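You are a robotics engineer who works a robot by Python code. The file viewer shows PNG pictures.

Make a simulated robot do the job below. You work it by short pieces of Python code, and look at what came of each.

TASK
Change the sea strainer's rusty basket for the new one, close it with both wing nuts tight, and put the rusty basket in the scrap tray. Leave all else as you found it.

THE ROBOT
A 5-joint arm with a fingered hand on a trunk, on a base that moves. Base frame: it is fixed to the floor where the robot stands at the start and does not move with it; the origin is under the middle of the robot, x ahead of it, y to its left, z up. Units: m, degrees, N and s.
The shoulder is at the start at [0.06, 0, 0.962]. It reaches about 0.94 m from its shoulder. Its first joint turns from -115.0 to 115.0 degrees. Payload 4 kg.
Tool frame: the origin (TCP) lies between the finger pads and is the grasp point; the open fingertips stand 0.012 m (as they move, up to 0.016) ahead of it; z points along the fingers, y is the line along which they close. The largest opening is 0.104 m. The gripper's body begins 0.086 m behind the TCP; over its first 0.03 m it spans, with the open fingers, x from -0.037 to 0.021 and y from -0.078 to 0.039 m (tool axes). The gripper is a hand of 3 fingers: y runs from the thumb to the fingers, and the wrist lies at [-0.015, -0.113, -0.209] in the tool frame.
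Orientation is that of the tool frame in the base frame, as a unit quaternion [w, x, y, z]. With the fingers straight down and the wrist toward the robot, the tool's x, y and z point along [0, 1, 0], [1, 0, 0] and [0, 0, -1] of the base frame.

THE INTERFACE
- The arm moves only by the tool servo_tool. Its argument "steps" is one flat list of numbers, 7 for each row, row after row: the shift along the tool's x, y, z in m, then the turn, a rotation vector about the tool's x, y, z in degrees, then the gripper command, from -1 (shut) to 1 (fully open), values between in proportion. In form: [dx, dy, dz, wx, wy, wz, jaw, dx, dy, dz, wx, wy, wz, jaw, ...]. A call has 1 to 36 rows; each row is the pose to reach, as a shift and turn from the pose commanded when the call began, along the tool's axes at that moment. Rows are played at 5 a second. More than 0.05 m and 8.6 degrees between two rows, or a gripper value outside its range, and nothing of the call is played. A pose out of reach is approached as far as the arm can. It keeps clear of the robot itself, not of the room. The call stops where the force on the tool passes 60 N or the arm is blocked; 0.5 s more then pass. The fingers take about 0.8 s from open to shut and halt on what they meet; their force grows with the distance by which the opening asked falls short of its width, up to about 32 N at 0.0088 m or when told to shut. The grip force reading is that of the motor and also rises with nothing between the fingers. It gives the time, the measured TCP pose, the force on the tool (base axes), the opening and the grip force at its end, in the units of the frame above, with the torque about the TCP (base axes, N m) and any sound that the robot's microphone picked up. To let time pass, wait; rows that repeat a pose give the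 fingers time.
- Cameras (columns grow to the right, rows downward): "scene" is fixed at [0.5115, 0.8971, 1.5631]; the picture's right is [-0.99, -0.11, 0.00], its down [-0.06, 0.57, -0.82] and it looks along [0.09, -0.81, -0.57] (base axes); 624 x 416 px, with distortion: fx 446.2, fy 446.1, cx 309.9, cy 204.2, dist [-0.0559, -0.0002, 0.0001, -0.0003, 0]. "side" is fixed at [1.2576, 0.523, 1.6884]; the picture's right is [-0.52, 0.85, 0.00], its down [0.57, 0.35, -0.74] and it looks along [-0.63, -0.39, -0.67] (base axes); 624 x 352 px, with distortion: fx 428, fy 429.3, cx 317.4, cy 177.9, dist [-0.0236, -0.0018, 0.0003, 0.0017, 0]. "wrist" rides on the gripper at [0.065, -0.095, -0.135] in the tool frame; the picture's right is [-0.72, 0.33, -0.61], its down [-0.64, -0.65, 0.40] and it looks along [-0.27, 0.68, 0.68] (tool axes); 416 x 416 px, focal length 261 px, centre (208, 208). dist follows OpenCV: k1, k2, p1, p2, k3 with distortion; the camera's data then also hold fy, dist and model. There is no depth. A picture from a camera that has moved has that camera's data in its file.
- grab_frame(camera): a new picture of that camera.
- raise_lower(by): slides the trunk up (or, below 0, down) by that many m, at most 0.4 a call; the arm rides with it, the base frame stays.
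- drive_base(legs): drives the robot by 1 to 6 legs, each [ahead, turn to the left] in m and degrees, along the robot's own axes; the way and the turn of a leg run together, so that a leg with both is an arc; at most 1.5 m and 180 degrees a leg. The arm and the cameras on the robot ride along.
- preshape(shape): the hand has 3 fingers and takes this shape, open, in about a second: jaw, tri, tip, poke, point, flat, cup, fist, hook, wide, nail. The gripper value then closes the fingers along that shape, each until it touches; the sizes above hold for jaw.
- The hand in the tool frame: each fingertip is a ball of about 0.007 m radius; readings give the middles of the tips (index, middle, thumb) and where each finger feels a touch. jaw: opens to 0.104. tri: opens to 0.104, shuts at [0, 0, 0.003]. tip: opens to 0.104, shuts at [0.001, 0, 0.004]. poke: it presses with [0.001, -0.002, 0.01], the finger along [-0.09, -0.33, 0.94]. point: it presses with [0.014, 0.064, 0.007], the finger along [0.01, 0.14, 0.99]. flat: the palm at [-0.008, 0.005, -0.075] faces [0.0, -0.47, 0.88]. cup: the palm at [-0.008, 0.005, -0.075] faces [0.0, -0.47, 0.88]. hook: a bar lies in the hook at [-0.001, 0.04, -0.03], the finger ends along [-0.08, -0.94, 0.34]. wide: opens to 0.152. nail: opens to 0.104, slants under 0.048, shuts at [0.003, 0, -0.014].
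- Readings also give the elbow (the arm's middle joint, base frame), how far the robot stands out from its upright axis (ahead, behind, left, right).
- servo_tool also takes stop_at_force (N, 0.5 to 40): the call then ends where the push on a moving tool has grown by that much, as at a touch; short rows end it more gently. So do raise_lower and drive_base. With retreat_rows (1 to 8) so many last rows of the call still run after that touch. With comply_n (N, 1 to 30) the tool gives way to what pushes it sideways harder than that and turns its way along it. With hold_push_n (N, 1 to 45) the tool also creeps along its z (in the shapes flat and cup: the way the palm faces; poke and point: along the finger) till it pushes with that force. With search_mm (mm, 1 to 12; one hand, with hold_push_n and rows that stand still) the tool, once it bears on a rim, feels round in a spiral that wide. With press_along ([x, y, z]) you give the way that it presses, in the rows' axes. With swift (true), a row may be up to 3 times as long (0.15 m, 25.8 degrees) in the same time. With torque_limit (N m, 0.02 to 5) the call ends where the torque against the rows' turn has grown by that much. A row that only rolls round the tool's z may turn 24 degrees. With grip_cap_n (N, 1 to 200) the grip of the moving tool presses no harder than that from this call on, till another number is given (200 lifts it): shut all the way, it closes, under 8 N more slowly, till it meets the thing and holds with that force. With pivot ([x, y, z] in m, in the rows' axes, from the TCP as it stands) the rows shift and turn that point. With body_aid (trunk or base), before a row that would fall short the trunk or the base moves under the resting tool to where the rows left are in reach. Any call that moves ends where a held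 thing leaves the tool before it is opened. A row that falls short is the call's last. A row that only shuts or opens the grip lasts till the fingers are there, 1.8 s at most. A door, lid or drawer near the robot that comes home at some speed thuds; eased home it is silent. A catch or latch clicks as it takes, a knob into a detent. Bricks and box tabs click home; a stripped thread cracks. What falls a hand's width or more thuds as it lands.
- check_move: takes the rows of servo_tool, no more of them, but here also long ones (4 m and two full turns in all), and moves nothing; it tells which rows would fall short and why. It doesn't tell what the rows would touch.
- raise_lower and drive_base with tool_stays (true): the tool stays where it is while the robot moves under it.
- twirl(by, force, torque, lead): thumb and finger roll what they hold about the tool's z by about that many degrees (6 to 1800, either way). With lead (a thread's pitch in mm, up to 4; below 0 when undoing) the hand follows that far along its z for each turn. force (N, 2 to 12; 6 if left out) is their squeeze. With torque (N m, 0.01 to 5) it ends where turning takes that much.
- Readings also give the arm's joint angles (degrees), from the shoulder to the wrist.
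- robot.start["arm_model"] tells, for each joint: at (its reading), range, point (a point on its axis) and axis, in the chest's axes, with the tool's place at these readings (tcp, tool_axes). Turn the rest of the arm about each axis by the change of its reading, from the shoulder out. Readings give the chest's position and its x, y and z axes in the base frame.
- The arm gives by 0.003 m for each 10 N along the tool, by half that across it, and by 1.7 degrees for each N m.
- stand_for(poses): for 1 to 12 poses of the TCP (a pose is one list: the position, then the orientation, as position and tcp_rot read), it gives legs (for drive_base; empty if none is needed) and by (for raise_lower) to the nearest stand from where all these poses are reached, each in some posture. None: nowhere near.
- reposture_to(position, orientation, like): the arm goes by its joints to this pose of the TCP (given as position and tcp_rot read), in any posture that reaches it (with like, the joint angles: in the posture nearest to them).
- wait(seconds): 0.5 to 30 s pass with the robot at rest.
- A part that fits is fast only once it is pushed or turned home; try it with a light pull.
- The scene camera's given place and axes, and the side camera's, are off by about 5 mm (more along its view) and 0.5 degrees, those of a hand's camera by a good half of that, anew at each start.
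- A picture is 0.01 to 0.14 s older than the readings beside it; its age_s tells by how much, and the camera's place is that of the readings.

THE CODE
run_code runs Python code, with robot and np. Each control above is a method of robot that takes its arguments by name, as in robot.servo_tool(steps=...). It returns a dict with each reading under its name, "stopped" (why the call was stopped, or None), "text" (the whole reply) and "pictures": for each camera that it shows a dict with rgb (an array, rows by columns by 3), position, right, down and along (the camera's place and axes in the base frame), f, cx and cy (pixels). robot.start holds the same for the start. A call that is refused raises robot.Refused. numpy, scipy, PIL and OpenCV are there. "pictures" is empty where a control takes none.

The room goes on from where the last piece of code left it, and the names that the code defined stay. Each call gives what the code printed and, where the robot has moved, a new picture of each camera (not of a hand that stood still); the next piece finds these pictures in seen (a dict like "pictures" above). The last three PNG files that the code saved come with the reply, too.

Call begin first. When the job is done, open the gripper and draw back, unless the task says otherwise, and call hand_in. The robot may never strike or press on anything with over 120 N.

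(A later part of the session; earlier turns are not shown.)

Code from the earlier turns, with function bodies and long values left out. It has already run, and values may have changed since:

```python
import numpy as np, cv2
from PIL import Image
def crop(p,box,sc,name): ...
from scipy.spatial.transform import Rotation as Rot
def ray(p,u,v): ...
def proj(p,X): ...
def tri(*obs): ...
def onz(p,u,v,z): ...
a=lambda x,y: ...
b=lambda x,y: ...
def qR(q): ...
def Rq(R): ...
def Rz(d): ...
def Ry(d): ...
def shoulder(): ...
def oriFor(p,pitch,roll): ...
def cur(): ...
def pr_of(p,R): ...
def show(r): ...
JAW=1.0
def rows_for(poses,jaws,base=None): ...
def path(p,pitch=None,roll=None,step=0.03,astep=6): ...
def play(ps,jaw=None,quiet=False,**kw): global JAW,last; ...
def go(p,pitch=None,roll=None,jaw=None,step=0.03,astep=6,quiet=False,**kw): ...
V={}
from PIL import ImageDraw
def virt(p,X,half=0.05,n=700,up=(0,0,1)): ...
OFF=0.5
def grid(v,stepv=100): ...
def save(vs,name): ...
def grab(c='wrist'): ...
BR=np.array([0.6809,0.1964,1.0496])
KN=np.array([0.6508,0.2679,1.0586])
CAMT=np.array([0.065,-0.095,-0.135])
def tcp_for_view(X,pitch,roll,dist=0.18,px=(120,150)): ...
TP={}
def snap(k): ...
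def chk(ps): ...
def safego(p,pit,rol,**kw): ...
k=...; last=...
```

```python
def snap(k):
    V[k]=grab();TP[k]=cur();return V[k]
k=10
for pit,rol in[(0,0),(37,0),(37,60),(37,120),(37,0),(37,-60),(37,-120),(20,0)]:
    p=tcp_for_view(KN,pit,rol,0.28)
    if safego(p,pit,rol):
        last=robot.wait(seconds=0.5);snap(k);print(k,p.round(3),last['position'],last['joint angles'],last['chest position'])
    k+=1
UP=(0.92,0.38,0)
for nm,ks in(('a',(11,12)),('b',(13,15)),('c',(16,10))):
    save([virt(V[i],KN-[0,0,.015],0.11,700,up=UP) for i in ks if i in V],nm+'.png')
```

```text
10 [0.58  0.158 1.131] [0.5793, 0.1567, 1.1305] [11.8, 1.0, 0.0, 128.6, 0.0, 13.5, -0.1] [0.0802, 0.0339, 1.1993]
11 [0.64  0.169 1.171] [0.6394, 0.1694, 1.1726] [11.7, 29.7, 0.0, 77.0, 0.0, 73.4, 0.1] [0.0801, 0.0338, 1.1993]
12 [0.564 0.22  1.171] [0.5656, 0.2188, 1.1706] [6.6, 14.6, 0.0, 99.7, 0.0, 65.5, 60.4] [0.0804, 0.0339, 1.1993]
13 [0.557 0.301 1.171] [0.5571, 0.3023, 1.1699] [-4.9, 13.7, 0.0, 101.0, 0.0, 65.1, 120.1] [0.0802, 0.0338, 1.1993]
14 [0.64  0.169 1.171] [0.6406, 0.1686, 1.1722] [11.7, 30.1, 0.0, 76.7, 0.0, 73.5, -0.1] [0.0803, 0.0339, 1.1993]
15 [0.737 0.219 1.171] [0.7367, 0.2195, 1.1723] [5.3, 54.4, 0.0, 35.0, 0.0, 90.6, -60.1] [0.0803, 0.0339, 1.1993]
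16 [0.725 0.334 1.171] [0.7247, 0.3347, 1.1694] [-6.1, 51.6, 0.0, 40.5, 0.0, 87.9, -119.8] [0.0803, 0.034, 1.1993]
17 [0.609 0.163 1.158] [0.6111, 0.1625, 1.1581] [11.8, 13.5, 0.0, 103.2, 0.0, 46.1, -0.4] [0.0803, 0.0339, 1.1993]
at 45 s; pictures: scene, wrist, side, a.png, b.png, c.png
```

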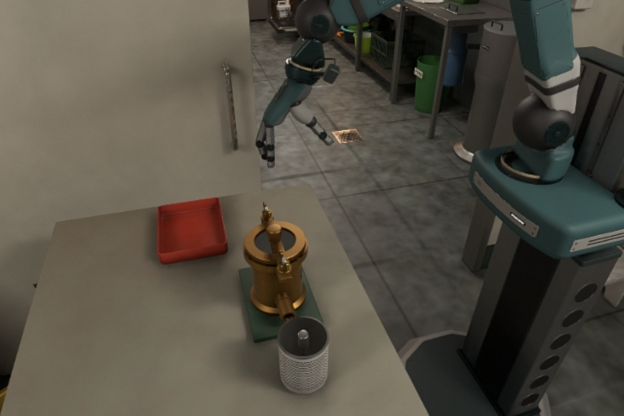

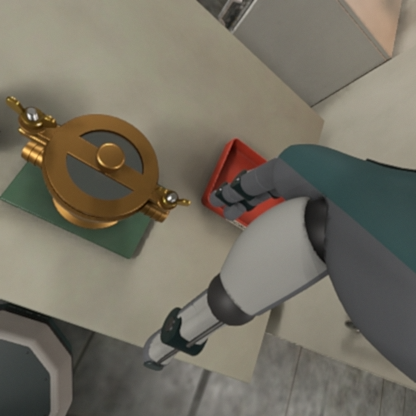

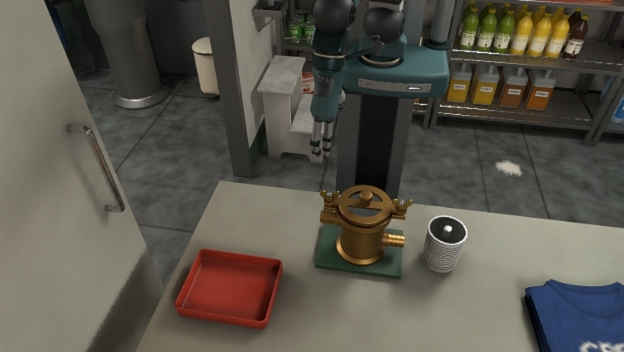

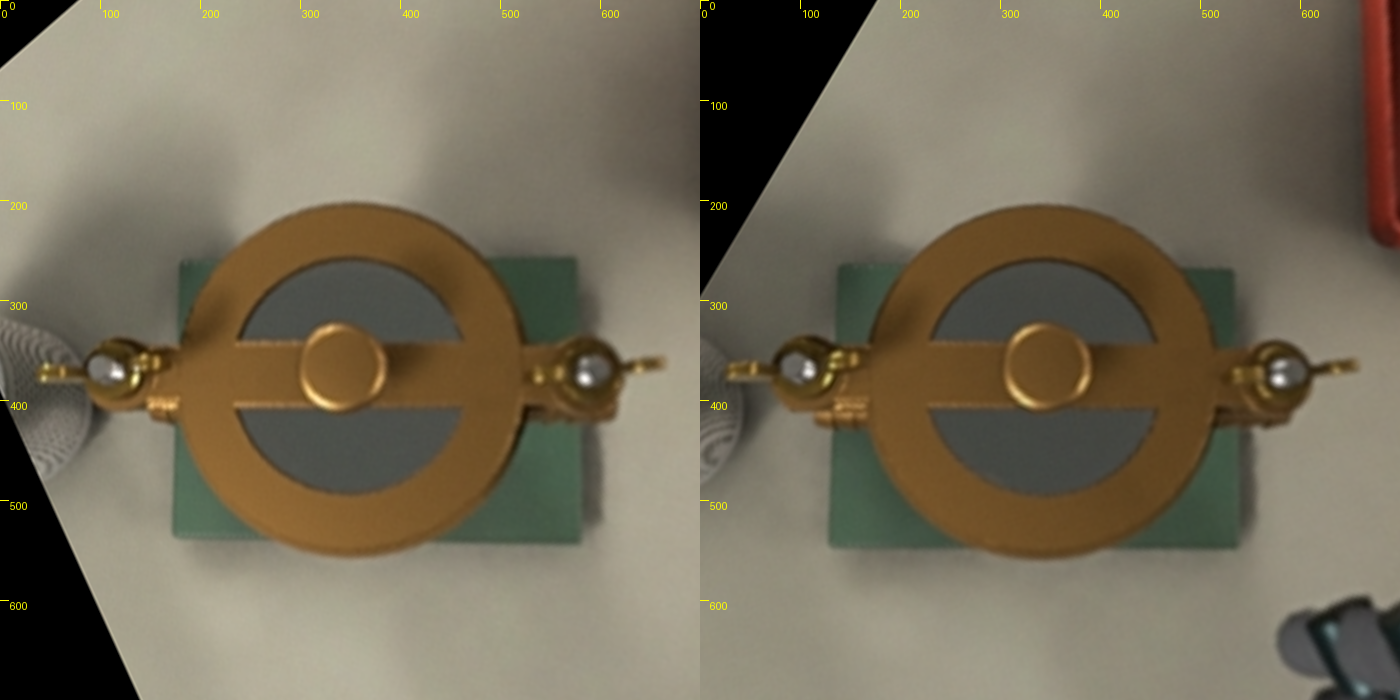

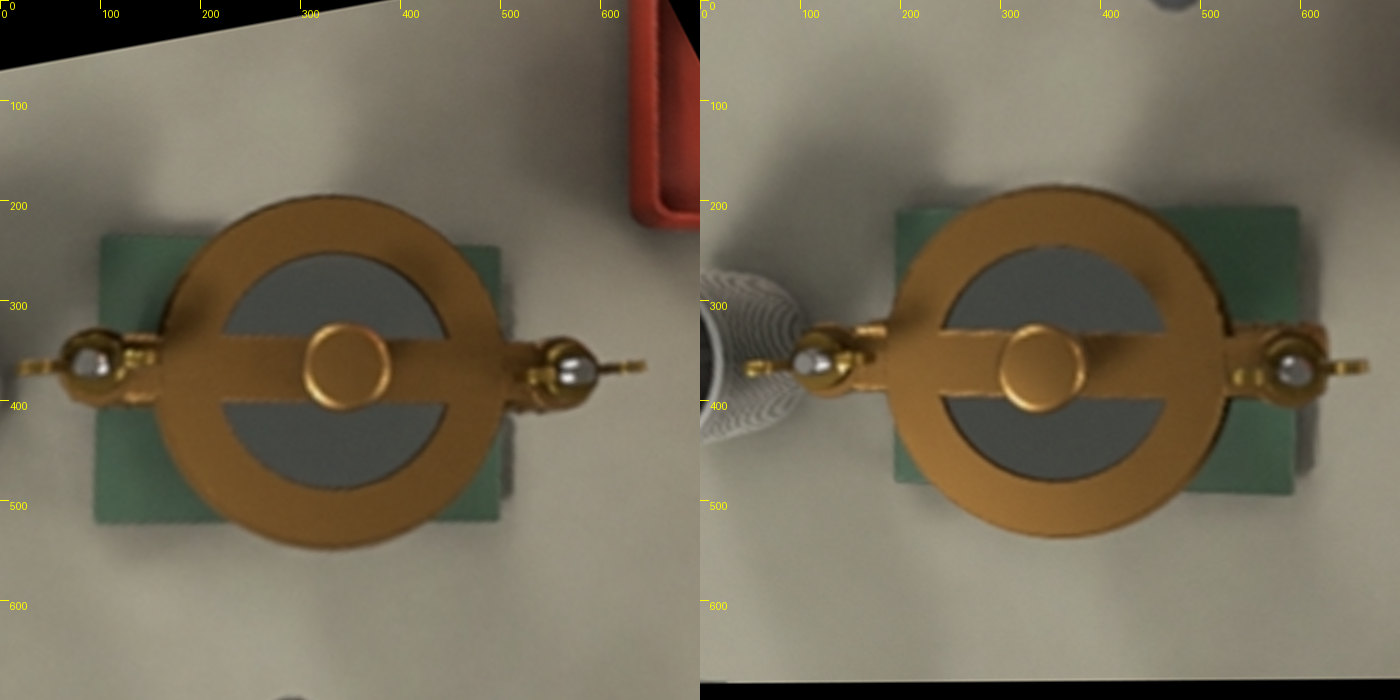

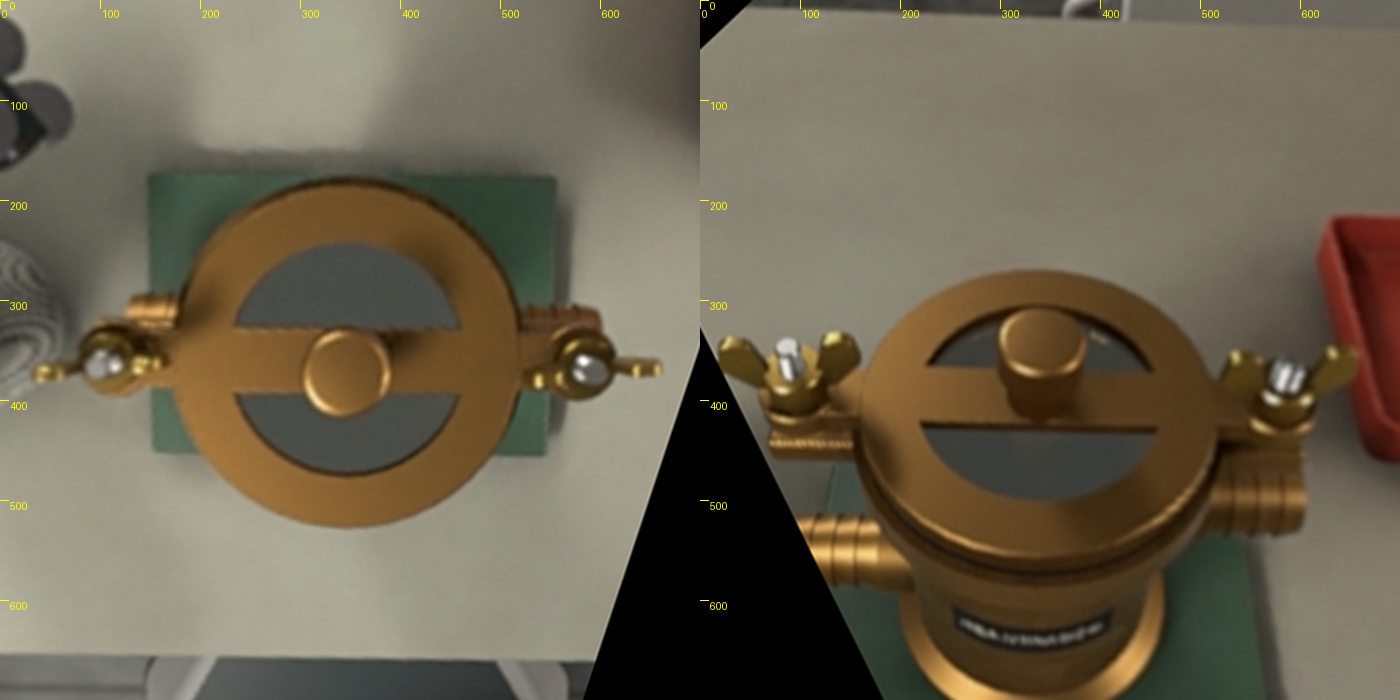

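```python
from scipy.optimize import least_squares
names=['knob','sL','sR','FL','FR','NL','NR','pFL','pFR','pNL','pNR']
cl={11:[(343,367),(107,371),(592,372),(237,342),(466,343),(235,405),(466,406),(180,259),(577,257),(173,538),(581,543)],
12:[(348,366),(97,369),(587,373),(229,342),(459,344),(229,406),(459,408),(138,265),(533,268),(129,547),(539,548)],
13:[(347,366),(89,363),(574,372),(222,334),(449,339),(220,401),(448,403),(102,236),(500,248),(95,521),(499,521)],
15:[(342,368),(109,362),(595,370),(241,329),(466,332),(241,394),(468,398),(196,208),(598,207),(194,480),(594,494)],
16:[(347,373),(102,366),(590,370),(235,326),(461,329),(234,393),(460,394),(149,175),(556,178),(153,451),(546,456)],
10:[(342,339),(87,346),(590,369),(227,365),(455,372),(220,423),(458,429)]}
obs=[]
for k,c in cl.items():
    v=virt(V[k],KN-[0,0,.015],0.11,700,up=UP)
    for n_,(x,y) in zip(names,c):
        o,d=ray(v,x,y);obs.append((k,n_,proj(V[k],o+d)[0]))
def addobs(k,v,**pts):
    for n_,(x,y) in pts.items():
        o,d=ray(v,x,y);obs.append((k,n_,proj(V[k],o+d)[0]))
addobs(3,virt(V[3],BR-[0,0,.02],0.05),sR=(343,252))
for n_,(x,y) in dict(knob=(434,402),sL=(98,184),sR=(675,603),FL=(274,352),FR=(532,535),NL=(223,395),NR=(504,586)).items(): obs.append((2,n_,np.array([x/4,40+y/4])))
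for n_,(x,y) in dict(knob=(581,380),sL=(278,174),sR=(805,580),FL=(431,305),FR=(673,483),NL=(378,364),NR=(637,550)).items(): obs.append((1,n_,np.array([20+x/5,110+y/5])))
def corr(p,c):
    B=np.stack([p['right'],p['down'],p['along']],1);q=dict(p)
    q['position']=np.array(p['position'])+B@c[:3];B2=B@Rot.from_rotvec(c[3:6]).as_matrix()
    q['right'],q['down'],q['along']=B2.T;return q
def BA():
    ns=sorted(set(o[1] for o in obs))
    X0=np.array([tri(*[(V[k],*uv) for k,n_,uv in obs if n_==n])[0] for n in ns])
    def f(x):
        c=x[:6];X=x[6:].reshape(-1,3);cv={k:corr(V[k],c) for k in set(o[0] for o in obs)}
        return np.r_[np.concatenate([(proj(cv[k],X[ns.index(n)])[0]-uv)/0.5 for k,n,uv in obs]),c[:3]/0.003,c[3:]/0.005]
    r=least_squares(f,np.r_[np.zeros(6),X0.ravel()],x_scale=0.001,loss='soft_l1')
    cov=np.linalg.inv(r.jac.T@r.jac);sd=np.sqrt(np.diag(cov))
    print('cam',(r.x[:3]*1000).round(1),np.degrees(r.x[3:6]).round(2),'sd',(sd[:3]*1000).round(1),'rms px',np.sqrt(np.mean(r.fun[:-6]**2))*.5)
    P={n:r.x[6+3*i:9+3*i] for i,n in enumerate(ns)}
    for i,n in enumerate(ns):print(n,P[n].round(4),(sd[6+3*i:9+3*i]*1000).round(1))
    return r.x[:6],P
CC,P=BA()
print(np.linalg.norm(P['sL']-P['sR']),(P['sL']+P['sR'])/2,(P['FL']+P['FR']+P['NL']+P['NR'])/4)
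```

```text
cam [ 1.  -0.1 -2.8] [ 0.27  0.24 -1.03] sd [0.8 1.6 1.2] rms px 0.6990184404182115
FL [0.6401 0.3066 1.0263] [0.4 0.4 0.7]
FR [0.6698 0.2363 1.0267] [0.4 0.3 0.8]
NL [0.6197 0.2984 1.0248] [0.3 0.4 0.7]
NR [0.65   0.2275 1.0246] [0.4 0.3 0.8]
knob [0.645  0.2671 1.0531] [0.3 0.3 0.7]
pFL [0.6698 0.3874 0.8688] [ 0.9  2.8 11.4]
pFR [0.748  0.2024 0.872 ] [ 2.3  1.4 10.8]
pNL [0.5399 0.3328 0.8665] [ 2.7  1.6 11.5]
pNR [0.6194 0.1468 0.869 ] [ 1.   2.7 11.2]
sL [0.6143 0.3393 1.0454] [0.5 0.6 1.1]
sR [0.6747 0.1962 1.0447] [0.5 0.4 0.5]
0.15539215973003792 [0.64449791 0.26778098 1.04506945] [0.64488147 0.26722359 1.02558693]
at 45 s; pictures: none, as the robot has not moved
```

```python
O=np.array([0.6447,0.2675,0]);dd=P['sL']-P['sR'];HD=np.degrees(np.arctan2(dd[1],dd[0]))-90;print(HD)
U=Rz(HD)@np.array([1.,0,0]);T=Rz(HD)@np.array([0,1.,0]);Z=np.array([0,0,1.])
def Wp(u,t,z): return O+U*u+T*t+Z*z
def Lp(X): X=np.array(X)-O;return np.array([X@U,X@T,X[2]]).round(4)
SL=P['sL'].copy();SR=P['sR'].copy()
def ortho(p,X,e1,e2,half=0.04,n=640):
    u,v=np.meshgrid(np.arange(n),np.arange(n))
    Q=np.array(X)+((u.ravel()-n/2)*2*half/n)[:,None]*e1-((v.ravel()-n/2)*2*half/n)[:,None]*e2
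    D=Q-p['position']
    x=D@p['right']/(D@p['along']);y=D@p['down']/(D@p['along'])
    k=p.get('dist',np.zeros(5));r2=x*x+y*y;g=1+k[0]*r2+k[1]*r2*r2
    xd=x*g+2*k[2]*x*y+k[3]*(r2+2*x*x);yd=y*g+k[2]*(r2+2*y*y)+2*k[3]*x*y
    mx=(xd*p['f']+p['cx']-OFF).reshape(n,n).astype('f4');my=(yd*p.get('fy',p['f'])+p['cy']-OFF).reshape(n,n).astype('f4')
    im=Image.fromarray(cv2.remap(p['rgb'],mx,my,cv2.INTER_CUBIC));d=ImageDraw.Draw(im)
    stp=10 if half<0.09 else 20
    for m in range(-int(half*1000/stp)*stp,int(half*1000)+1,stp):
        c=n/2+m/1000*n/2/half
        d.line([(c,0),(c,10)],fill='yellow');d.text((c+2,10),str(m),fill='yellow');d.line([(0,c),(10,c)],fill='yellow');d.text((12,c-5),str(-m),fill='yellow')
        for m2 in range(-int(half*1000/stp)*stp,int(half*1000)+1,stp):
            c2=n/2+m2/1000*n/2/half;d.ellipse([c-1,c2-1,c+1,c2+1],fill='cyan' if (m or m2) else 'red')
    return im
cw=lambda p:corr(p,CC)
save([ortho(cw(V[3]),SR,-T,Z),ortho(cw(V[10]),SL,-T,Z)],'a.png')
go(Wp(-0.03,-0.12,1.16),0,0,quiet=True)
last=robot.preshape(shape='tip');print(last['text'])
for j in(0,-0.6,-1):
    last=robot.servo_tool(steps=[0,0,0,0,0,0,j]*2);print(j,last['grip_width'],last['fingertips'])
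JAW=-1
```

```text
22.908492751057366
clock: 47.1
position: [0.6626, 0.1453, 1.1602]
tcp_rot: [-0.002, 0.657, 0.754, -0.002]
ft_force: [0.0, 0.1, 0.1]
torque: [-0.02, -0.02, 0.0]
grip_width: 0.0976
gripper_force: 0.1
shape: tip
fingertips: [[0.0003, 0.0577, 0.0025], [-0.0095, -0.0031, -0.0427], [0.0, -0.0586, 0.0016]]
joint angles: [14.7, 10.7, 0.0, 111.2, 0.0, 21.4, 0.1]
elbow: [0.2362, 0.071, 1.5249]
trunk travel left (down, up): [-0.712, 0.278]
robot x, y, heading: [0.081, 0.0351, 22.8]
stands out: [0.646, 0.286, 0.326, 0.326]
chest position: [0.0803, 0.0339, 1.1993]
chest axes: [[0.9233, 0.3842, 0.0], [-0.3842, 0.9233, -0.0001], [0.0, 0.0001, 1.0]]
0 0.0528 [[0.0007, 0.0334, 0.0045], [-0.0091, -0.0042, -0.0471], [0.0006, -0.0349, 0.0035]]
-0.6 0.0197 [[-0.0005, 0.0165, 0.0039], [-0.0091, -0.0042, -0.0471], [0.0015, -0.02, 0.0022]]
-1 0.0001 [[0.0019, 0.002, 0.003], [-0.0097, -0.0044, -0.0508], [-0.0046, -0.003, 0.0012]]
at 52 s; pictures: scene, wrist, side, a.png
```

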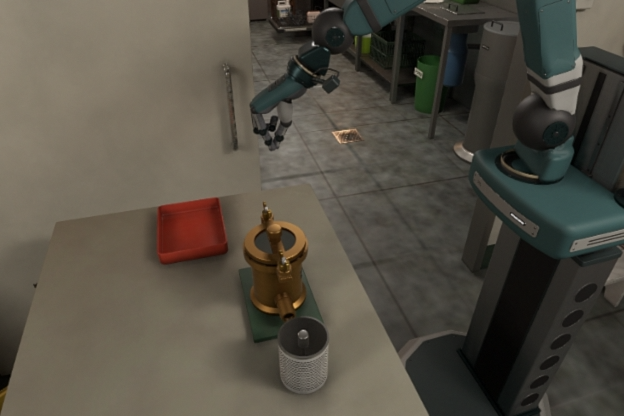

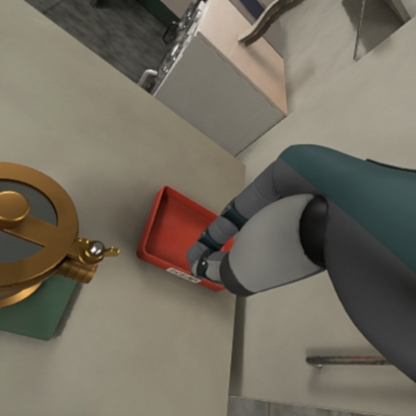

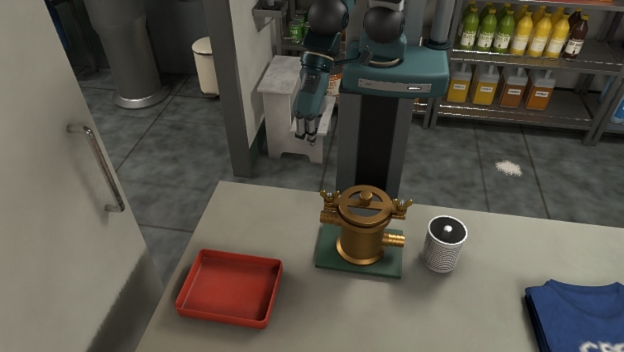

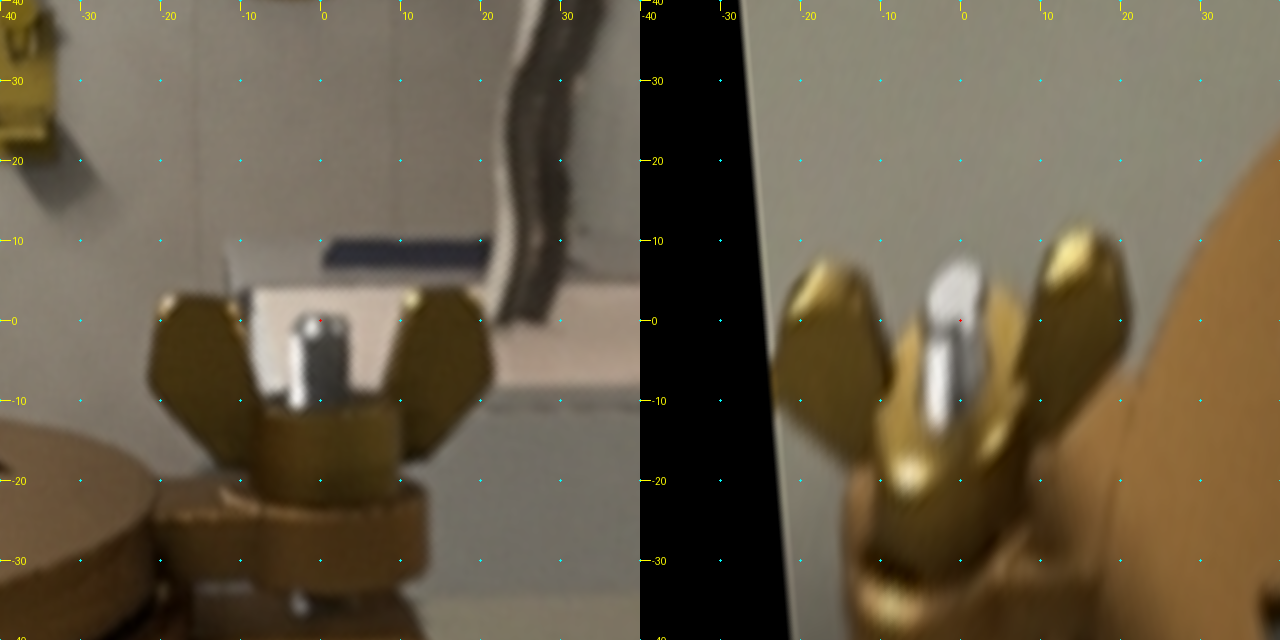

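```python
p0,Rc=cur()
ims=[virt(grab('scene'),p0+[0,0,.03],0.08,500),virt(grab('side'),p0+[0,0,.03],0.08,500),virt(cw(grab()),p0,0.05,500)]
save(ims,'a.png')
last=robot.preshape(shape='poke');print(last['text'])
JAW=1
go(p0,-15,0)
p0,Rc=cur()
ims=[virt(grab('scene'),p0+[0,0,.03],0.08,500),virt(grab('side'),p0+[0,0,.03],0.08,500),virt(cw(grab()),p0,0.05,500)]
save(ims,'b.png')
```

```text
clock: 53.1
position: [0.6625, 0.1454, 1.1603]
tcp_rot: [-0.002, 0.657, 0.754, -0.002]
ft_force: [0.3, 0.1, -0.4]
torque: [0.02, -0.01, 0.0]
grip_width: 0.0001
gripper_force: 0.1
shape: poke
fingertips: [[0.0013, 0.0056, 0.0056], [-0.0087, -0.0033, -0.0445], [0.0104, 0.0014, -0.0374]]
joint angles: [14.7, 10.7, 0.0, 111.2, 0.0, 21.3, 0.1]
elbow: [0.2362, 0.071, 1.5249]
trunk travel left (down, up): [-0.712, 0.278]
robot x, y, heading: [0.081, 0.0351, 22.8]
stands out: [0.623, 0.286, 0.326, 0.326]
chest position: [0.0803, 0.0339, 1.1993]
chest axes: [[0.9233, 0.3842, 0.0], [-0.3842, 0.9233, 0.0], [0.0, 0.0, 1.0]]
{'clock': 54.1, 'position': [0.6634, 0.1451, 1.1616], 'ft_force': [-0.2, 0.5, -0.7], 'torque': [-0.01, 0.0, 0.02], 'grip_width': 0.0001, 'gripper_force': 0.0, 'joint angles': [14.7, 6.1, 0.0, 124.0, 0.0, -2.4, -0.2], 'stopped': None}
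    fingertips: [[0.0015, 0.0, 0.0031], [-0.0094, -0.004, -0.047], [0.0055, -0.0027, -0.0406]]
    joints allow a turn about the tool's z of: [0.0, 0.0]
at 54 s; pictures: scene, wrist, side, a.png, b.png
```

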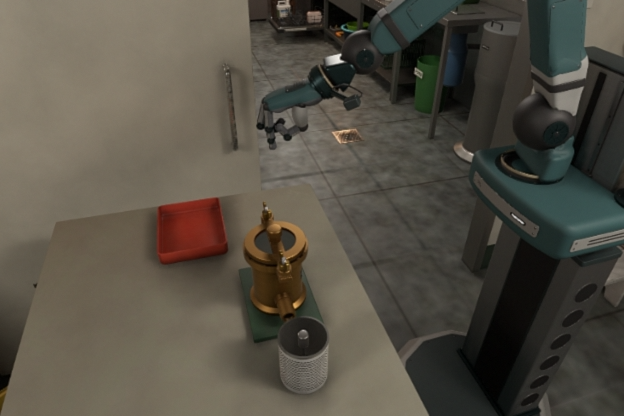

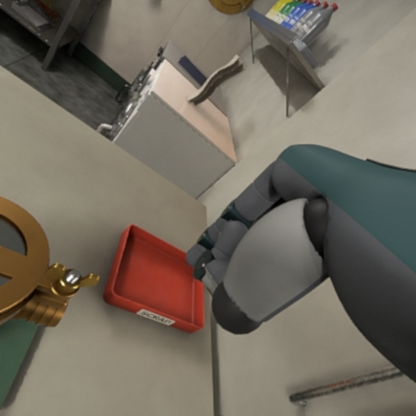

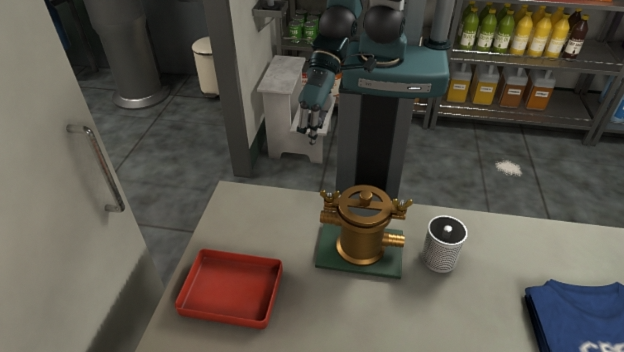

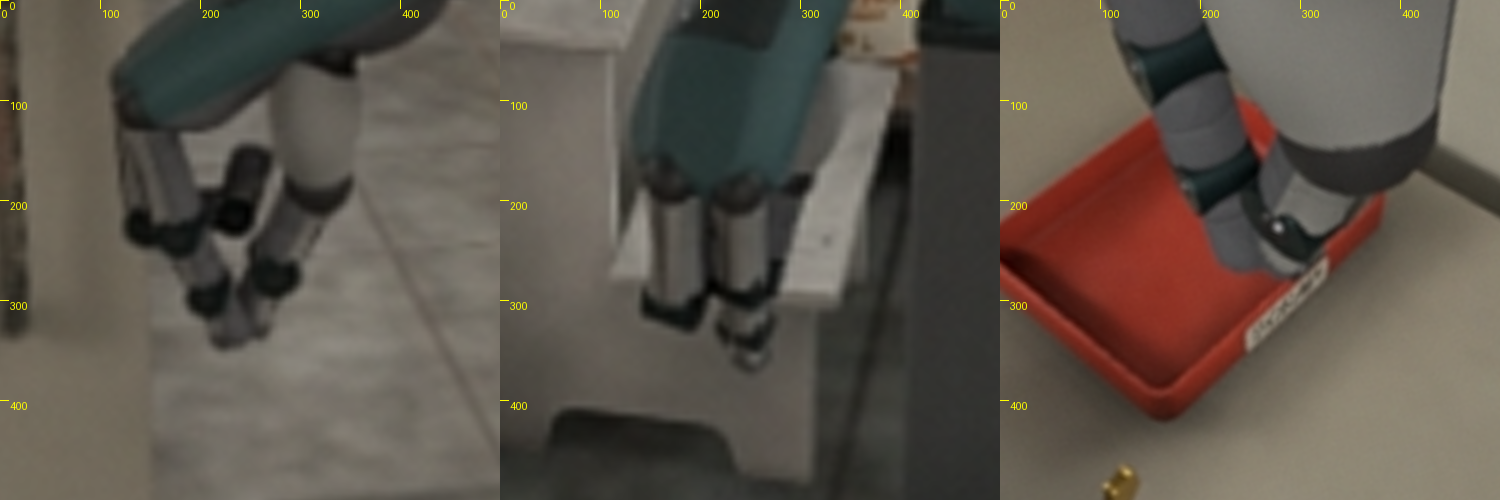

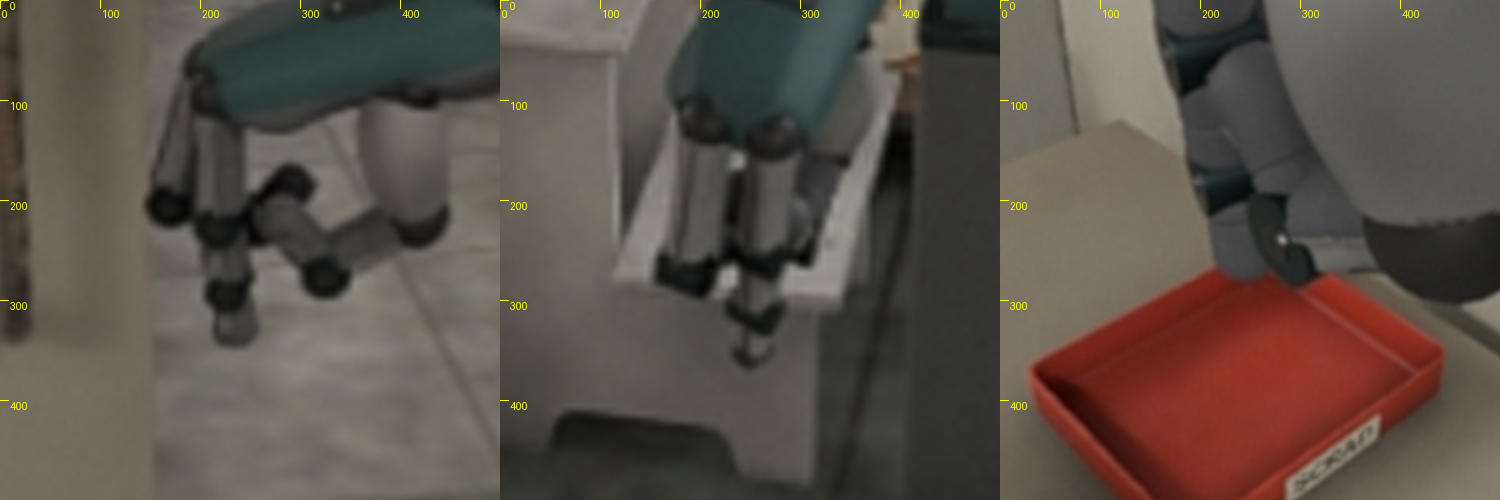

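```python
def tipw(i=0):
    p,R=cur();return p+R@np.array(last['fingertips'][i])
def tcp_for(X,pitch,roll,off):
    p=np.array(X,float)
    for i in range(6): p=np.array(X)-oriFor(p,pitch,roll)@off
    return p
POKE=np.array([0.0015,0.0,0.0031])
def gtip(X,pitch=-8,roll=0,**kw): return go(tcp_for(X,pitch,roll,POKE),pitch,roll,**kw)
gtip(Wp(0,0,1.12),quiet=True)
gtip(Wp(0,0,1.072),quiet=True,step=0.015)
r=gtip(Wp(0,0,1.054),step=0.002,stop_at_force=2.5,quiet=True);print(Lp(tipw()))
gtip(Wp(0,0,1.075),quiet=True,step=0.01)
for d in([0,-1],[0,1],[1,0]):
    d=np.array(d)
    gtip(Wp(*(d*0.030),1.075),quiet=True,step=0.01);gtip(Wp(*(d*0.030),1.049),quiet=True,step=0.01,stop_at_force=4)
    if last['stopped']: break
    r=gtip(Wp(*(d*0.015),1.049),step=0.0015,stop_at_force=2.5,quiet=True);print(d,Lp(tipw()))
    gtip(Wp(*(d*0.030),1.049),quiet=True,step=0.01);gtip(Wp(*(d*0.030),1.075),quiet=True,step=0.01)
```

```text
[-8.0000e-04  1.0000e-03  1.0577e+00]
[ 0 -1] [ 1.0000e-04 -1.7300e-02  1.0493e+00]
[0 1] [-0.0018  0.0184  1.0512]
[1 0] [0.018  0.0023 1.0502]
at 83 s; pictures: scene, wrist, side
```

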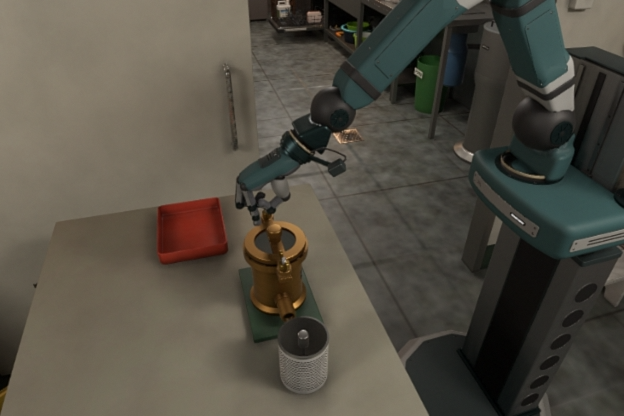

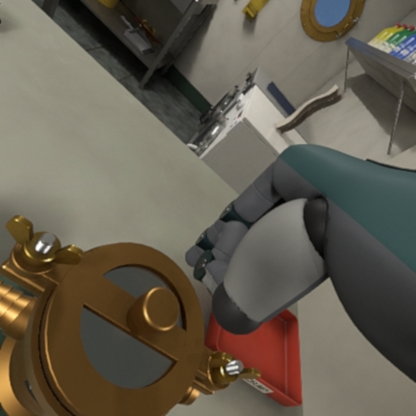

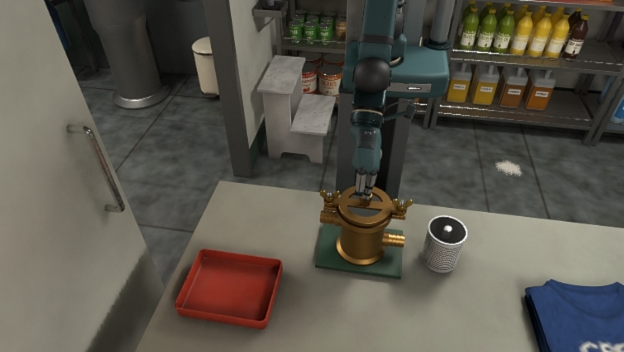

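```python
np.set_printoptions(suppress=True,precision=4,linewidth=150)
def hold(n=3,jaw=None):
    global last,JAW
    if jaw is not None:JAW=jaw
    last=robot.servo_tool(steps=[0,0,0,0,0,0,JAW]*n);return last
def Fl():
    f=np.array(last.get('mean force',last['ft_force']));return np.array([f@U,f@T,f[2]]).round(2)
gtip(Wp(0,0,1.075),quiet=True,step=0.01)
for z in(1.063,1.060,1.057,1.054,1.052):
    gtip(Wp(0,0,z),quiet=True,step=0.003,stop_at_force=10);hold()
    print(z,Lp(tipw()),Lp(last['position']),last['fingertips'][0],Fl())
print(last['text']);print(last.keys())
gtip(Wp(0,0,1.075),quiet=True,step=0.01)
```

```text
1.063 [-0.0002  0.0005  1.0651] [-0.     -0.0021  1.0685] [0.0026, -0.0007, 0.0033] [ 0.11 -0.    0.06]
1.06 [0.0013 0.0009 1.0601] [ 0.0015 -0.0017  1.0635] [0.0026, -0.0007, 0.0033] [-0.24 -0.06  2.13]
1.057 [-0.0013  0.002   1.0594] [-0.0013 -0.0007  1.0628] [0.0026, -0.0007, 0.0033] [-0.65 -0.98  8.95]
1.054 [-0.0007  0.0025  1.059 ] [-0.0006 -0.0001  1.0624] [0.0026, -0.0007, 0.0033] [-1.43 -2.41 18.64]
1.052 [-0.0005 -0.0007  1.0586] [-0.0004 -0.0033  1.062 ] [0.0026, -0.0007, 0.0033] [-1.28 -2.85 29.84]
clock: 92.2
position: [0.6456, 0.2643, 1.062]
tcp_rot: [0.04, 0.567, 0.821, 0.059]
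ft_force: [2.0, -1.7, 25.1]
mean force: [-0.07, -3.12, 29.84]
torque: [0.07, 0.2, 0.04]
grip_width: 0.0001
gripper_force: 0.0
shape: poke
fingertips: [[0.0026, -0.0007, 0.0033], [-0.009, -0.0039, -0.0469], [0.0065, -0.0029, -0.0398]]
joint angles: [1.9, 20.9, 0.0, 119.7, 0.0, -5.7, 0.0]
elbow: [0.2852, 0.1121, 1.5029]
joints allow a turn about the tool's z of: [0.0, 0.0]
trunk travel left (down, up): [-0.712, 0.278]
robot x, y, heading: [0.081, 0.0351, 22.8]
stands out: [0.647, 0.286, 0.326, 0.326]
chest position: [0.0784, 0.0311, 1.1987]
chest axes: [[0.9233, 0.3841, 0.0024], [-0.3841, 0.9233, 0.0003], [-0.0021, -0.0012, 1.0]]
dict_keys(['stopped', 'text', 'clock', 'position', 'tcp_rot', 'ft_force', 'mean force', 'torque', 'grip_width', 'gripper_force', 'shape', 'fingertips', 'joint angles', 'elbow', "joints allow a turn about the tool's z of", 'trunk travel left (down, up)', 'robot x, y, heading', 'stands out', 'chest position', 'chest axes', 'pictures'])
at 93 s; pictures: scene, wrist, side
```

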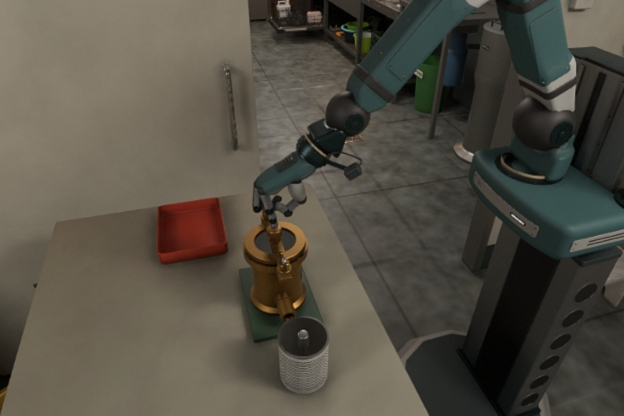

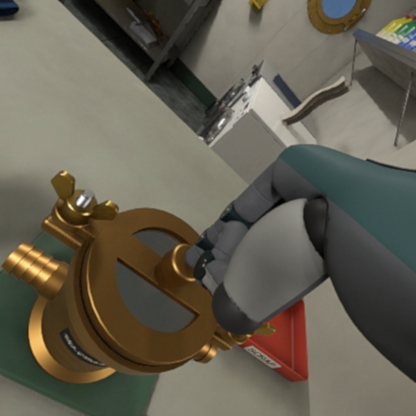

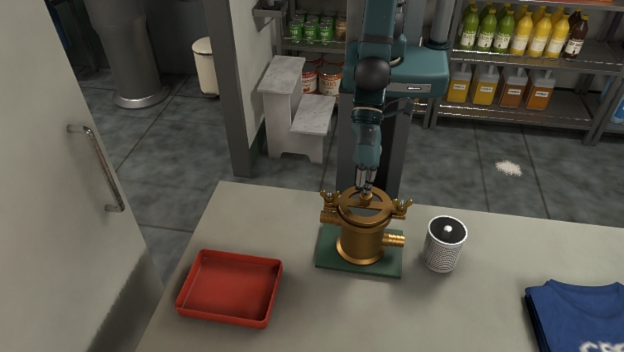

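```python
print(Lp(tipw()),last['chest position'],last['fingertips'])
hold();print(Lp(tipw()),Fl(),pr_of(*cur()))
# repeatability of small moves about the commanded pose
p0,Rc=cur()
for dz in(0.004,-0.004,0.004,-0.004):
    last=robot.servo_tool(steps=[0,0,dz,0,0,0,1]*2);print(dz,Lp(last['position']),np.round(pr_of(*cur()),2),Fl())
ps=path(tcp_for(Wp(0,0,1.057),-8,0,POKE),-8,0,step=0.002)
last=robot.servo_tool(steps=rows_for(ps,[1]*len(ps)),stop_at_force=3);print(last['text'],last['stopped'],Lp(tipw()))
hold();print(Lp(tipw()),Fl())
last=robot.servo_tool(steps=[0,0,-0.015,0,0,0,1]*2);print(Lp(tipw()),Fl())
```

```text
[-0.0003  0.0005  1.061 ] [0.0813, 0.0338, 1.1977] [[0.0026, -0.0007, 0.0033], [-0.009, -0.0039, -0.0469], [0.0059, -0.0051, -0.0411]]
[-0.0007  0.0002  1.061 ] [-0.41 -0.68  1.89] (np.float64(-6.902468160116238), np.float64(-0.38210950639649033))
0.004 [-0.0009 -0.0022  1.0631] [-7.25 -0.03] [-1.78 -1.64 11.2 ]
-0.004 [-0.0018 -0.0007  1.063 ] [-7.   -0.08] [ 0.01 -0.22  3.4 ]
0.004 [-0.0008 -0.0025  1.0639] [-7.28 -0.17] [-1.39 -2.02 11.1 ]
-0.004 [-0.0012 -0.0022  1.0642] [-6.9  -0.24] [-0.34 -0.29  2.4 ]
clock: 97.1
position: [0.6453, 0.2672, 1.062]
tcp_rot: [0.041, 0.565, 0.822, 0.058]
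ft_force: [-0.4, -1.8, 8.6]
torque: [0.04, 0.07, 0.0]
grip_width: 0.0001
gripper_force: 0.0
shape: poke
fingertips: [[0.0026, -0.0007, 0.0033], [-0.009, -0.0039, -0.0469], [0.0059, -0.0051, -0.0411]]
joint angles: [1.8, 20.6, 0.0, 119.9, 0.0, -5.6, -0.1]
elbow: [0.2805, 0.1133, 1.5054]
joints allow a turn about the tool's z of: [0.0, 0.0]
trunk travel left (down, up): [-0.712, 0.278]
robot x, y, heading: [0.081, 0.0351, 22.8]
stands out: [0.648, 0.286, 0.326, 0.326]
chest position: [0.0801, 0.0334, 1.2]
chest axes: [[0.9233, 0.3841, 0.0009], [-0.3841, 0.9233, 0.0001], [-0.0008, -0.0005, 1.0]] None [0.0003 0.0021 1.0586]
[0.001  0.0014 1.0591] [-0.91 -1.38 11.32]
[-0.0013  0.0009  1.0698] [ 0.09 -0.04  1.  ]
at 99 s; pictures: scene, wrist, side
```

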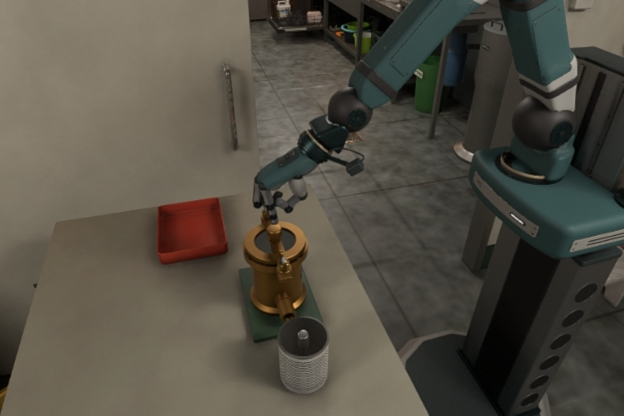

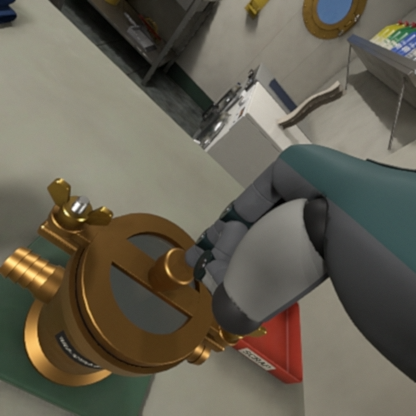

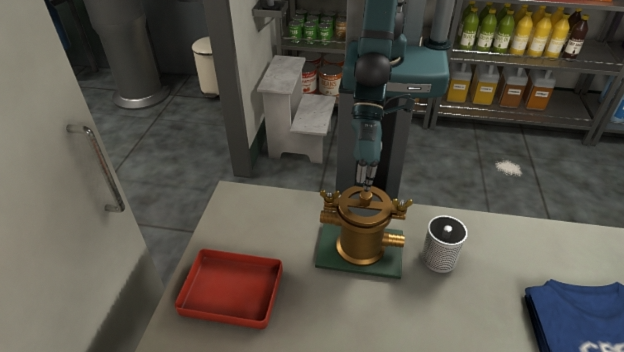

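```python
SH=np.array([0.0803,0.0339,0])+0.06*np.array([0.9233,0.3842,0])
def shoulder(): return SH
def meas(): return np.array(last['position']),qR(last['tcp_rot'])
CMD=list(meas());NK=1
def cur(): return CMD[0].copy(),CMD[1].copy()
def tipw(i=0):
    p,R=meas();return p+R@np.array(last['fingertips'][i])
def resync():
    global CMD,NK
    p,R=meas();pi_,ro=pr_of(p,R);CMD=[p,oriFor(p,pi_,ro)];NK=1
LOAD=0
def upd():
    global CMD,NK
    if np.linalg.norm(np.array(last['ft_force'])+[0,0,LOAD])<2.0:
        NK+=1;g=max(1/NK,0.15);p,R=meas()
        CMD[0]=CMD[0]+g*(p-CMD[0])
        CMD[1]=CMD[1]@Rot.from_rotvec(g*Rot.from_matrix(CMD[1].T@R).as_rotvec()).as_matrix()
STD=('clock','position','tcp_rot','ft_force','torque','grip_width','gripper_force','shape','joint angles','elbow','trunk travel left (down, up)','robot x, y, heading','stands out','chest position','chest axes','fingertips','mean force',"joints allow a turn about the tool's z of")
def extra(r): return [l for l in r['text'].split('\n') if l.split(':')[0] not in STD]
def show(r=None):
    r=r or last
    print('t',r['clock'],'pos',Lp(r['position']),'cmd',Lp(CMD[0]),'pr',np.round(pr_of(*meas()),1),'F',Fl(),'M',r['torque'],'w',r['grip_width'],'gf',r['gripper_force'],r['stopped'] or '',extra(r) or '')
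def play(ps,jaw=None,quiet=False,free=True,**kw):
    global last,JAW,CMD
    if jaw is not None: JAW=jaw
    for i in range(0,len(ps),36):
        c=ps[i:i+36]
        last=robot.servo_tool(steps=rows_for(c,[JAW]*len(c)),**kw)
        if last['stopped']: resync();break
        CMD=[np.array(c[-1][0]),c[-1][1]]
        if free: upd()
    if not quiet or last['stopped'] or extra(last): show(last)
    return last
def snap(k):
    V[k]=grab();TP[k]=meas();return V[k]
for X in[(0,0,1.09),(0,-0.08,1.09),(0.05,-0.08,1.09),(0.05,0.05,1.09),(-0.03,0.05,1.1),(0,0,1.09),(0,0,1.075)]:
    gtip(Wp(*X))
gtip(Wp(0,0,1.045),step=0.002,stop_at_force=3);print(Lp(tipw()))
hold();show()
gtip(Wp(0,0,1.08));gtip(Wp(0,0,1.09))
```

```text
t 99.4 pos [-0.0016 -0.0015  1.092 ] cmd [-0.001  -0.0015  1.0925] pr [-8.5  0.4] F [0.44 0.79 0.  ] M [-0.01, 0.02, -0.01] w 0.0001 gf 0.1  
t 100.5 pos [-0.0016 -0.0813  1.093 ] cmd [-0.001  -0.0814  1.093 ] pr [-7.9 -0.4] F [ 0.37 -0.16 -0.8 ] M [0.0, -0.03, -0.02] w 0.0001 gf 0.2  
t 101.4 pos [ 0.0487 -0.0825  1.0933] cmd [ 0.0492 -0.0817  1.0931] pr [-7.7  0. ] F [ 0.44 -0.51 -0.3 ] M [-0.01, 0.02, -0.02] w 0.0001 gf 0.0  
t 103.3 pos [0.0497 0.0511 1.0929] cmd [0.0497 0.049  1.093 ] pr [-8.   0.3] F [-0.17  0.62 -0.1 ] M [0.03, -0.02, -0.04] w 0.0001 gf 0.0  
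t 104.4 pos [-0.0309  0.0502  1.1024] cmd [-0.0304  0.0488  1.103 ] pr [-8.4  0.3] F [ 0.34  0.29 -0.3 ] M [0.0, -0.02, -0.01] w 0.0001 gf 0.1  
t 105.8 pos [-0.0012 -0.0023  1.0907] cmd [-0.0006 -0.0016  1.0927] pr [-8.1 -0.1] F [-0.75 -0.23  0.  ] M [0.01, 0.04, 0.0] w 0.0001 gf 0.1  
t 106.5 pos [-0.001  -0.0019  1.0759] cmd [-0.0006 -0.0016  1.0777] pr [-8.1 -0. ] F [-0.05  0.13 -0.7 ] M [0.01, -0.01, -0.02] w 0.0001 gf 0.1  
t 109.8 pos [-0.0004 -0.0012  1.062 ] cmd [-0.0005 -0.0015  1.0481] pr [-9.   0.1] F [-3.86 -4.77 29.9 ] M [0.21, -0.3, 0.03] w 0.0001 gf 0.2  ['touch: [[0.0055, 0.003, 0.0096], -, -]']
[-0.0005  0.0014  1.0586]
t 110.4 pos [ 0.0005 -0.0003  1.0627] cmd [-0.0005 -0.0015  1.0481] pr [-9.   0.2] F [-2.21 -3.25 25.27] M [0.06, 0.12, 0.01] w 0.0001 gf 0.1  
t 111.3 pos [-0.0017 -0.0027  1.0838] cmd [-0.0007 -0.0017  1.0832] pr [-8.  0.] F [ 1.05 -0.34  0.2 ] M [0.02, 0.03, -0.01] w 0.0001 gf 0.1  
t 111.8 pos [ 0.0005 -0.0012  1.0941] cmd [-0.0003 -0.0014  1.0932] pr [-8.   0.2] F [0.74 0.99 0.1 ] M [0.01, -0.02, -0.01] w 0.0001 gf 0.2
at 112 s; pictures: scene, wrist, side
```

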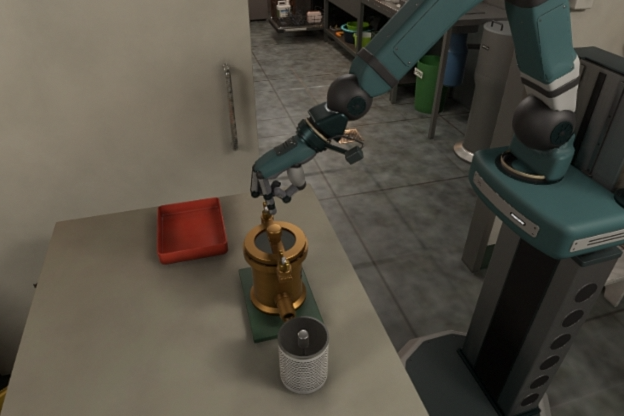

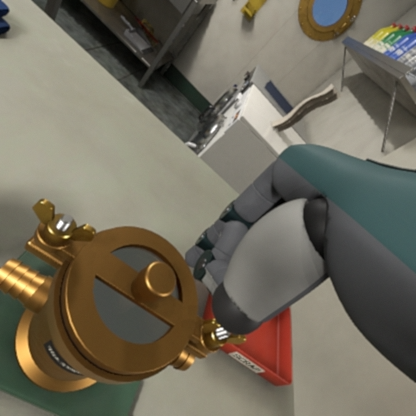

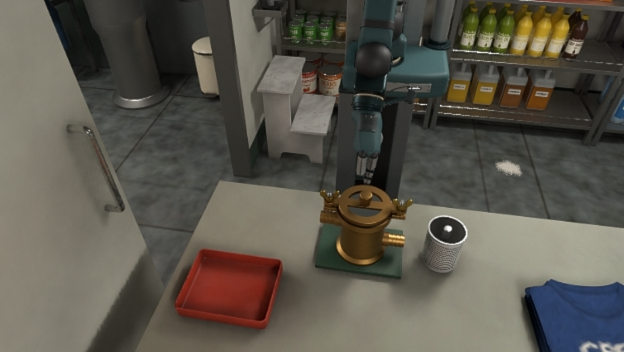

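```python
import inspect
try: print(inspect.signature(robot.servo_tool),robot.servo_tool.__doc__)
except Exception as e: print(e)
for jaw,step,f in[(-1,0.002,3),(1,0.005,3.0)]:
    gtip(Wp(0,0,1.075),jaw=jaw,quiet=True);hold(5)
    gtip(Wp(0,0,1.052),step=step,stop_at_force=f);print(last['text'] if jaw<0 else '',last['fingertips'])
    gtip(Wp(0,0,1.08))
```

```text
(**given) None
t 116.1 pos [-0.0004 -0.001   1.0616] cmd [-0.0005 -0.0015  1.0551] pr [-8.6  0.1] F [-1.44 -2.65 16.6 ] M [0.11, -0.14, -0.01] w 0.0001 gf 0.1  ['touch: [[0.005, 0.0024, 0.0097], -, -]']
clock: 116.1
position: [0.6447, 0.2664, 1.0616]
tcp_rot: [0.042, 0.567, 0.82, 0.062]
ft_force: [-0.3, -3.0, 16.6]
torque: [0.11, -0.14, -0.01]
grip_width: 0.0001
gripper_force: 0.1
shape: poke
fingertips: [[0.0026, -0.0007, 0.0033], [-0.009, -0.0039, -0.0469], [0.0064, -0.0039, -0.0418]]
touch: [[0.005, 0.0024, 0.0097], -, -]
joint angles: [1.7, 20.6, 0.0, 120.4, 0.0, -6.3, 0.2]
elbow: [0.2804, 0.1119, 1.504]
joints allow a turn about the tool's z of: [0.0, 0.0]
trunk travel left (down, up): [-0.712, 0.278]
robot x, y, heading: [0.081, 0.0351, 22.8]
stands out: [0.647, 0.286, 0.326, 0.326]
chest position: [0.0819, 0.0344, 1.1993]
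chest axes: [[0.9233, 0.384, 0.0012], [-0.384, 0.9233, 0.0002], [-0.001, -0.0006, 1.0]] [[0.0026, -0.0007, 0.0033], [-0.009, -0.0039, -0.0469], [0.0064, -0.0039, -0.0418]]
t 116.8 pos [-0.0033 -0.0016  1.0834] cmd [-0.0009 -0.0015  1.0831] pr [-8.   0.2] F [ 0.08 -0.58  0.  ] M [-0.03, 0.02, 0.02] w 0.0001 gf 0.1  
t 119.7 pos [-0.0002 -0.0024  1.0618] cmd [-0.0005 -0.0015  1.0551] pr [-8.4  0. ] F [-1.59 -1.72 15.3 ] M [0.14, -0.12, -0.02] w 0.0001 gf 0.1  ['touch: [[0.0053, 0.0029, 0.0105], -, -]']
 [[0.0026, -0.0007, 0.0033], [-0.009, -0.0039, -0.0469], [0.0064, -0.0039, -0.0418]]
t 120.5 pos [ 0.0004 -0.001   1.0837] cmd [-0.0004 -0.0014  1.0832] pr [-7.9  0.1] F [-0.22 -0.78  0.3 ] M [0.02, 0.02, -0.04] w 0.0001 gf 0.0
at 120 s; pictures: scene, wrist, side
```

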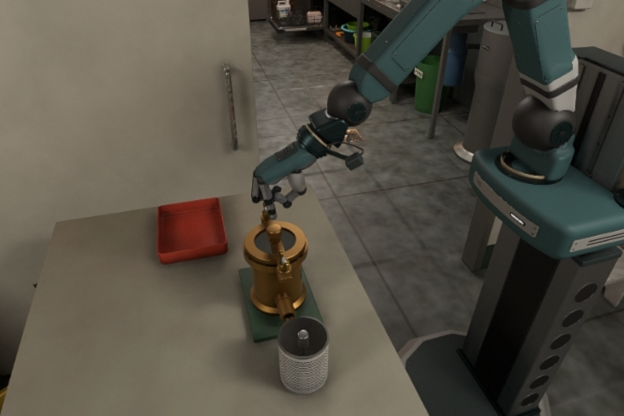

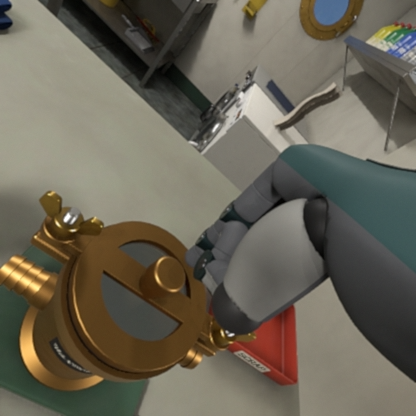

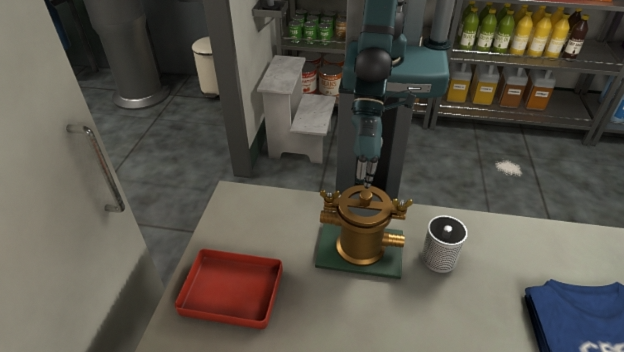

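```python
gtip(Wp(-0.003,0,1.08),quiet=True)
st=[]
for i in range(1,11): st+=[0,0,0.003*i,0,0,0,1]
last=robot.servo_tool(steps=st,stop_at_force=5.0);print(last['stopped'],Fl(),last['clock'],extra(last))
if last['stopped']: resync()
else: CMD[0]=CMD[0]+CMD[1][:,2]*0.03
gtip(Wp(0,0,1.08));gtip(Wp(0,0,1.09))
import dis
print(play.__code__.co_varnames,go.__code__.co_varnames)
```

```text
None [-0.15 -1.89 13.4 ] 123.4 []
t 124.1 pos [-0.0012 -0.0012  1.084 ] cmd [-0.0006 -0.0014  1.0832] pr [-8.1  0. ] F [0.57 0.84 0.2 ] M [-0.01, -0.03, -0.01] w 0.0001 gf 0.1  
t 124.8 pos [-0.0008 -0.0029  1.0953] cmd [-0.0005 -0.0017  1.0934] pr [-8.1 -0.1] F [ 1.25 -0.64  0.1 ] M [0.0, -0.03, -0.01] w 0.0001 gf 0.0  
('ps', 'jaw', 'quiet', 'free', 'kw', 'i', 'c') ('p', 'pitch', 'roll', 'jaw', 'step', 'astep', 'quiet', 'kw')
at 125 s; pictures: scene, wrist, side
```

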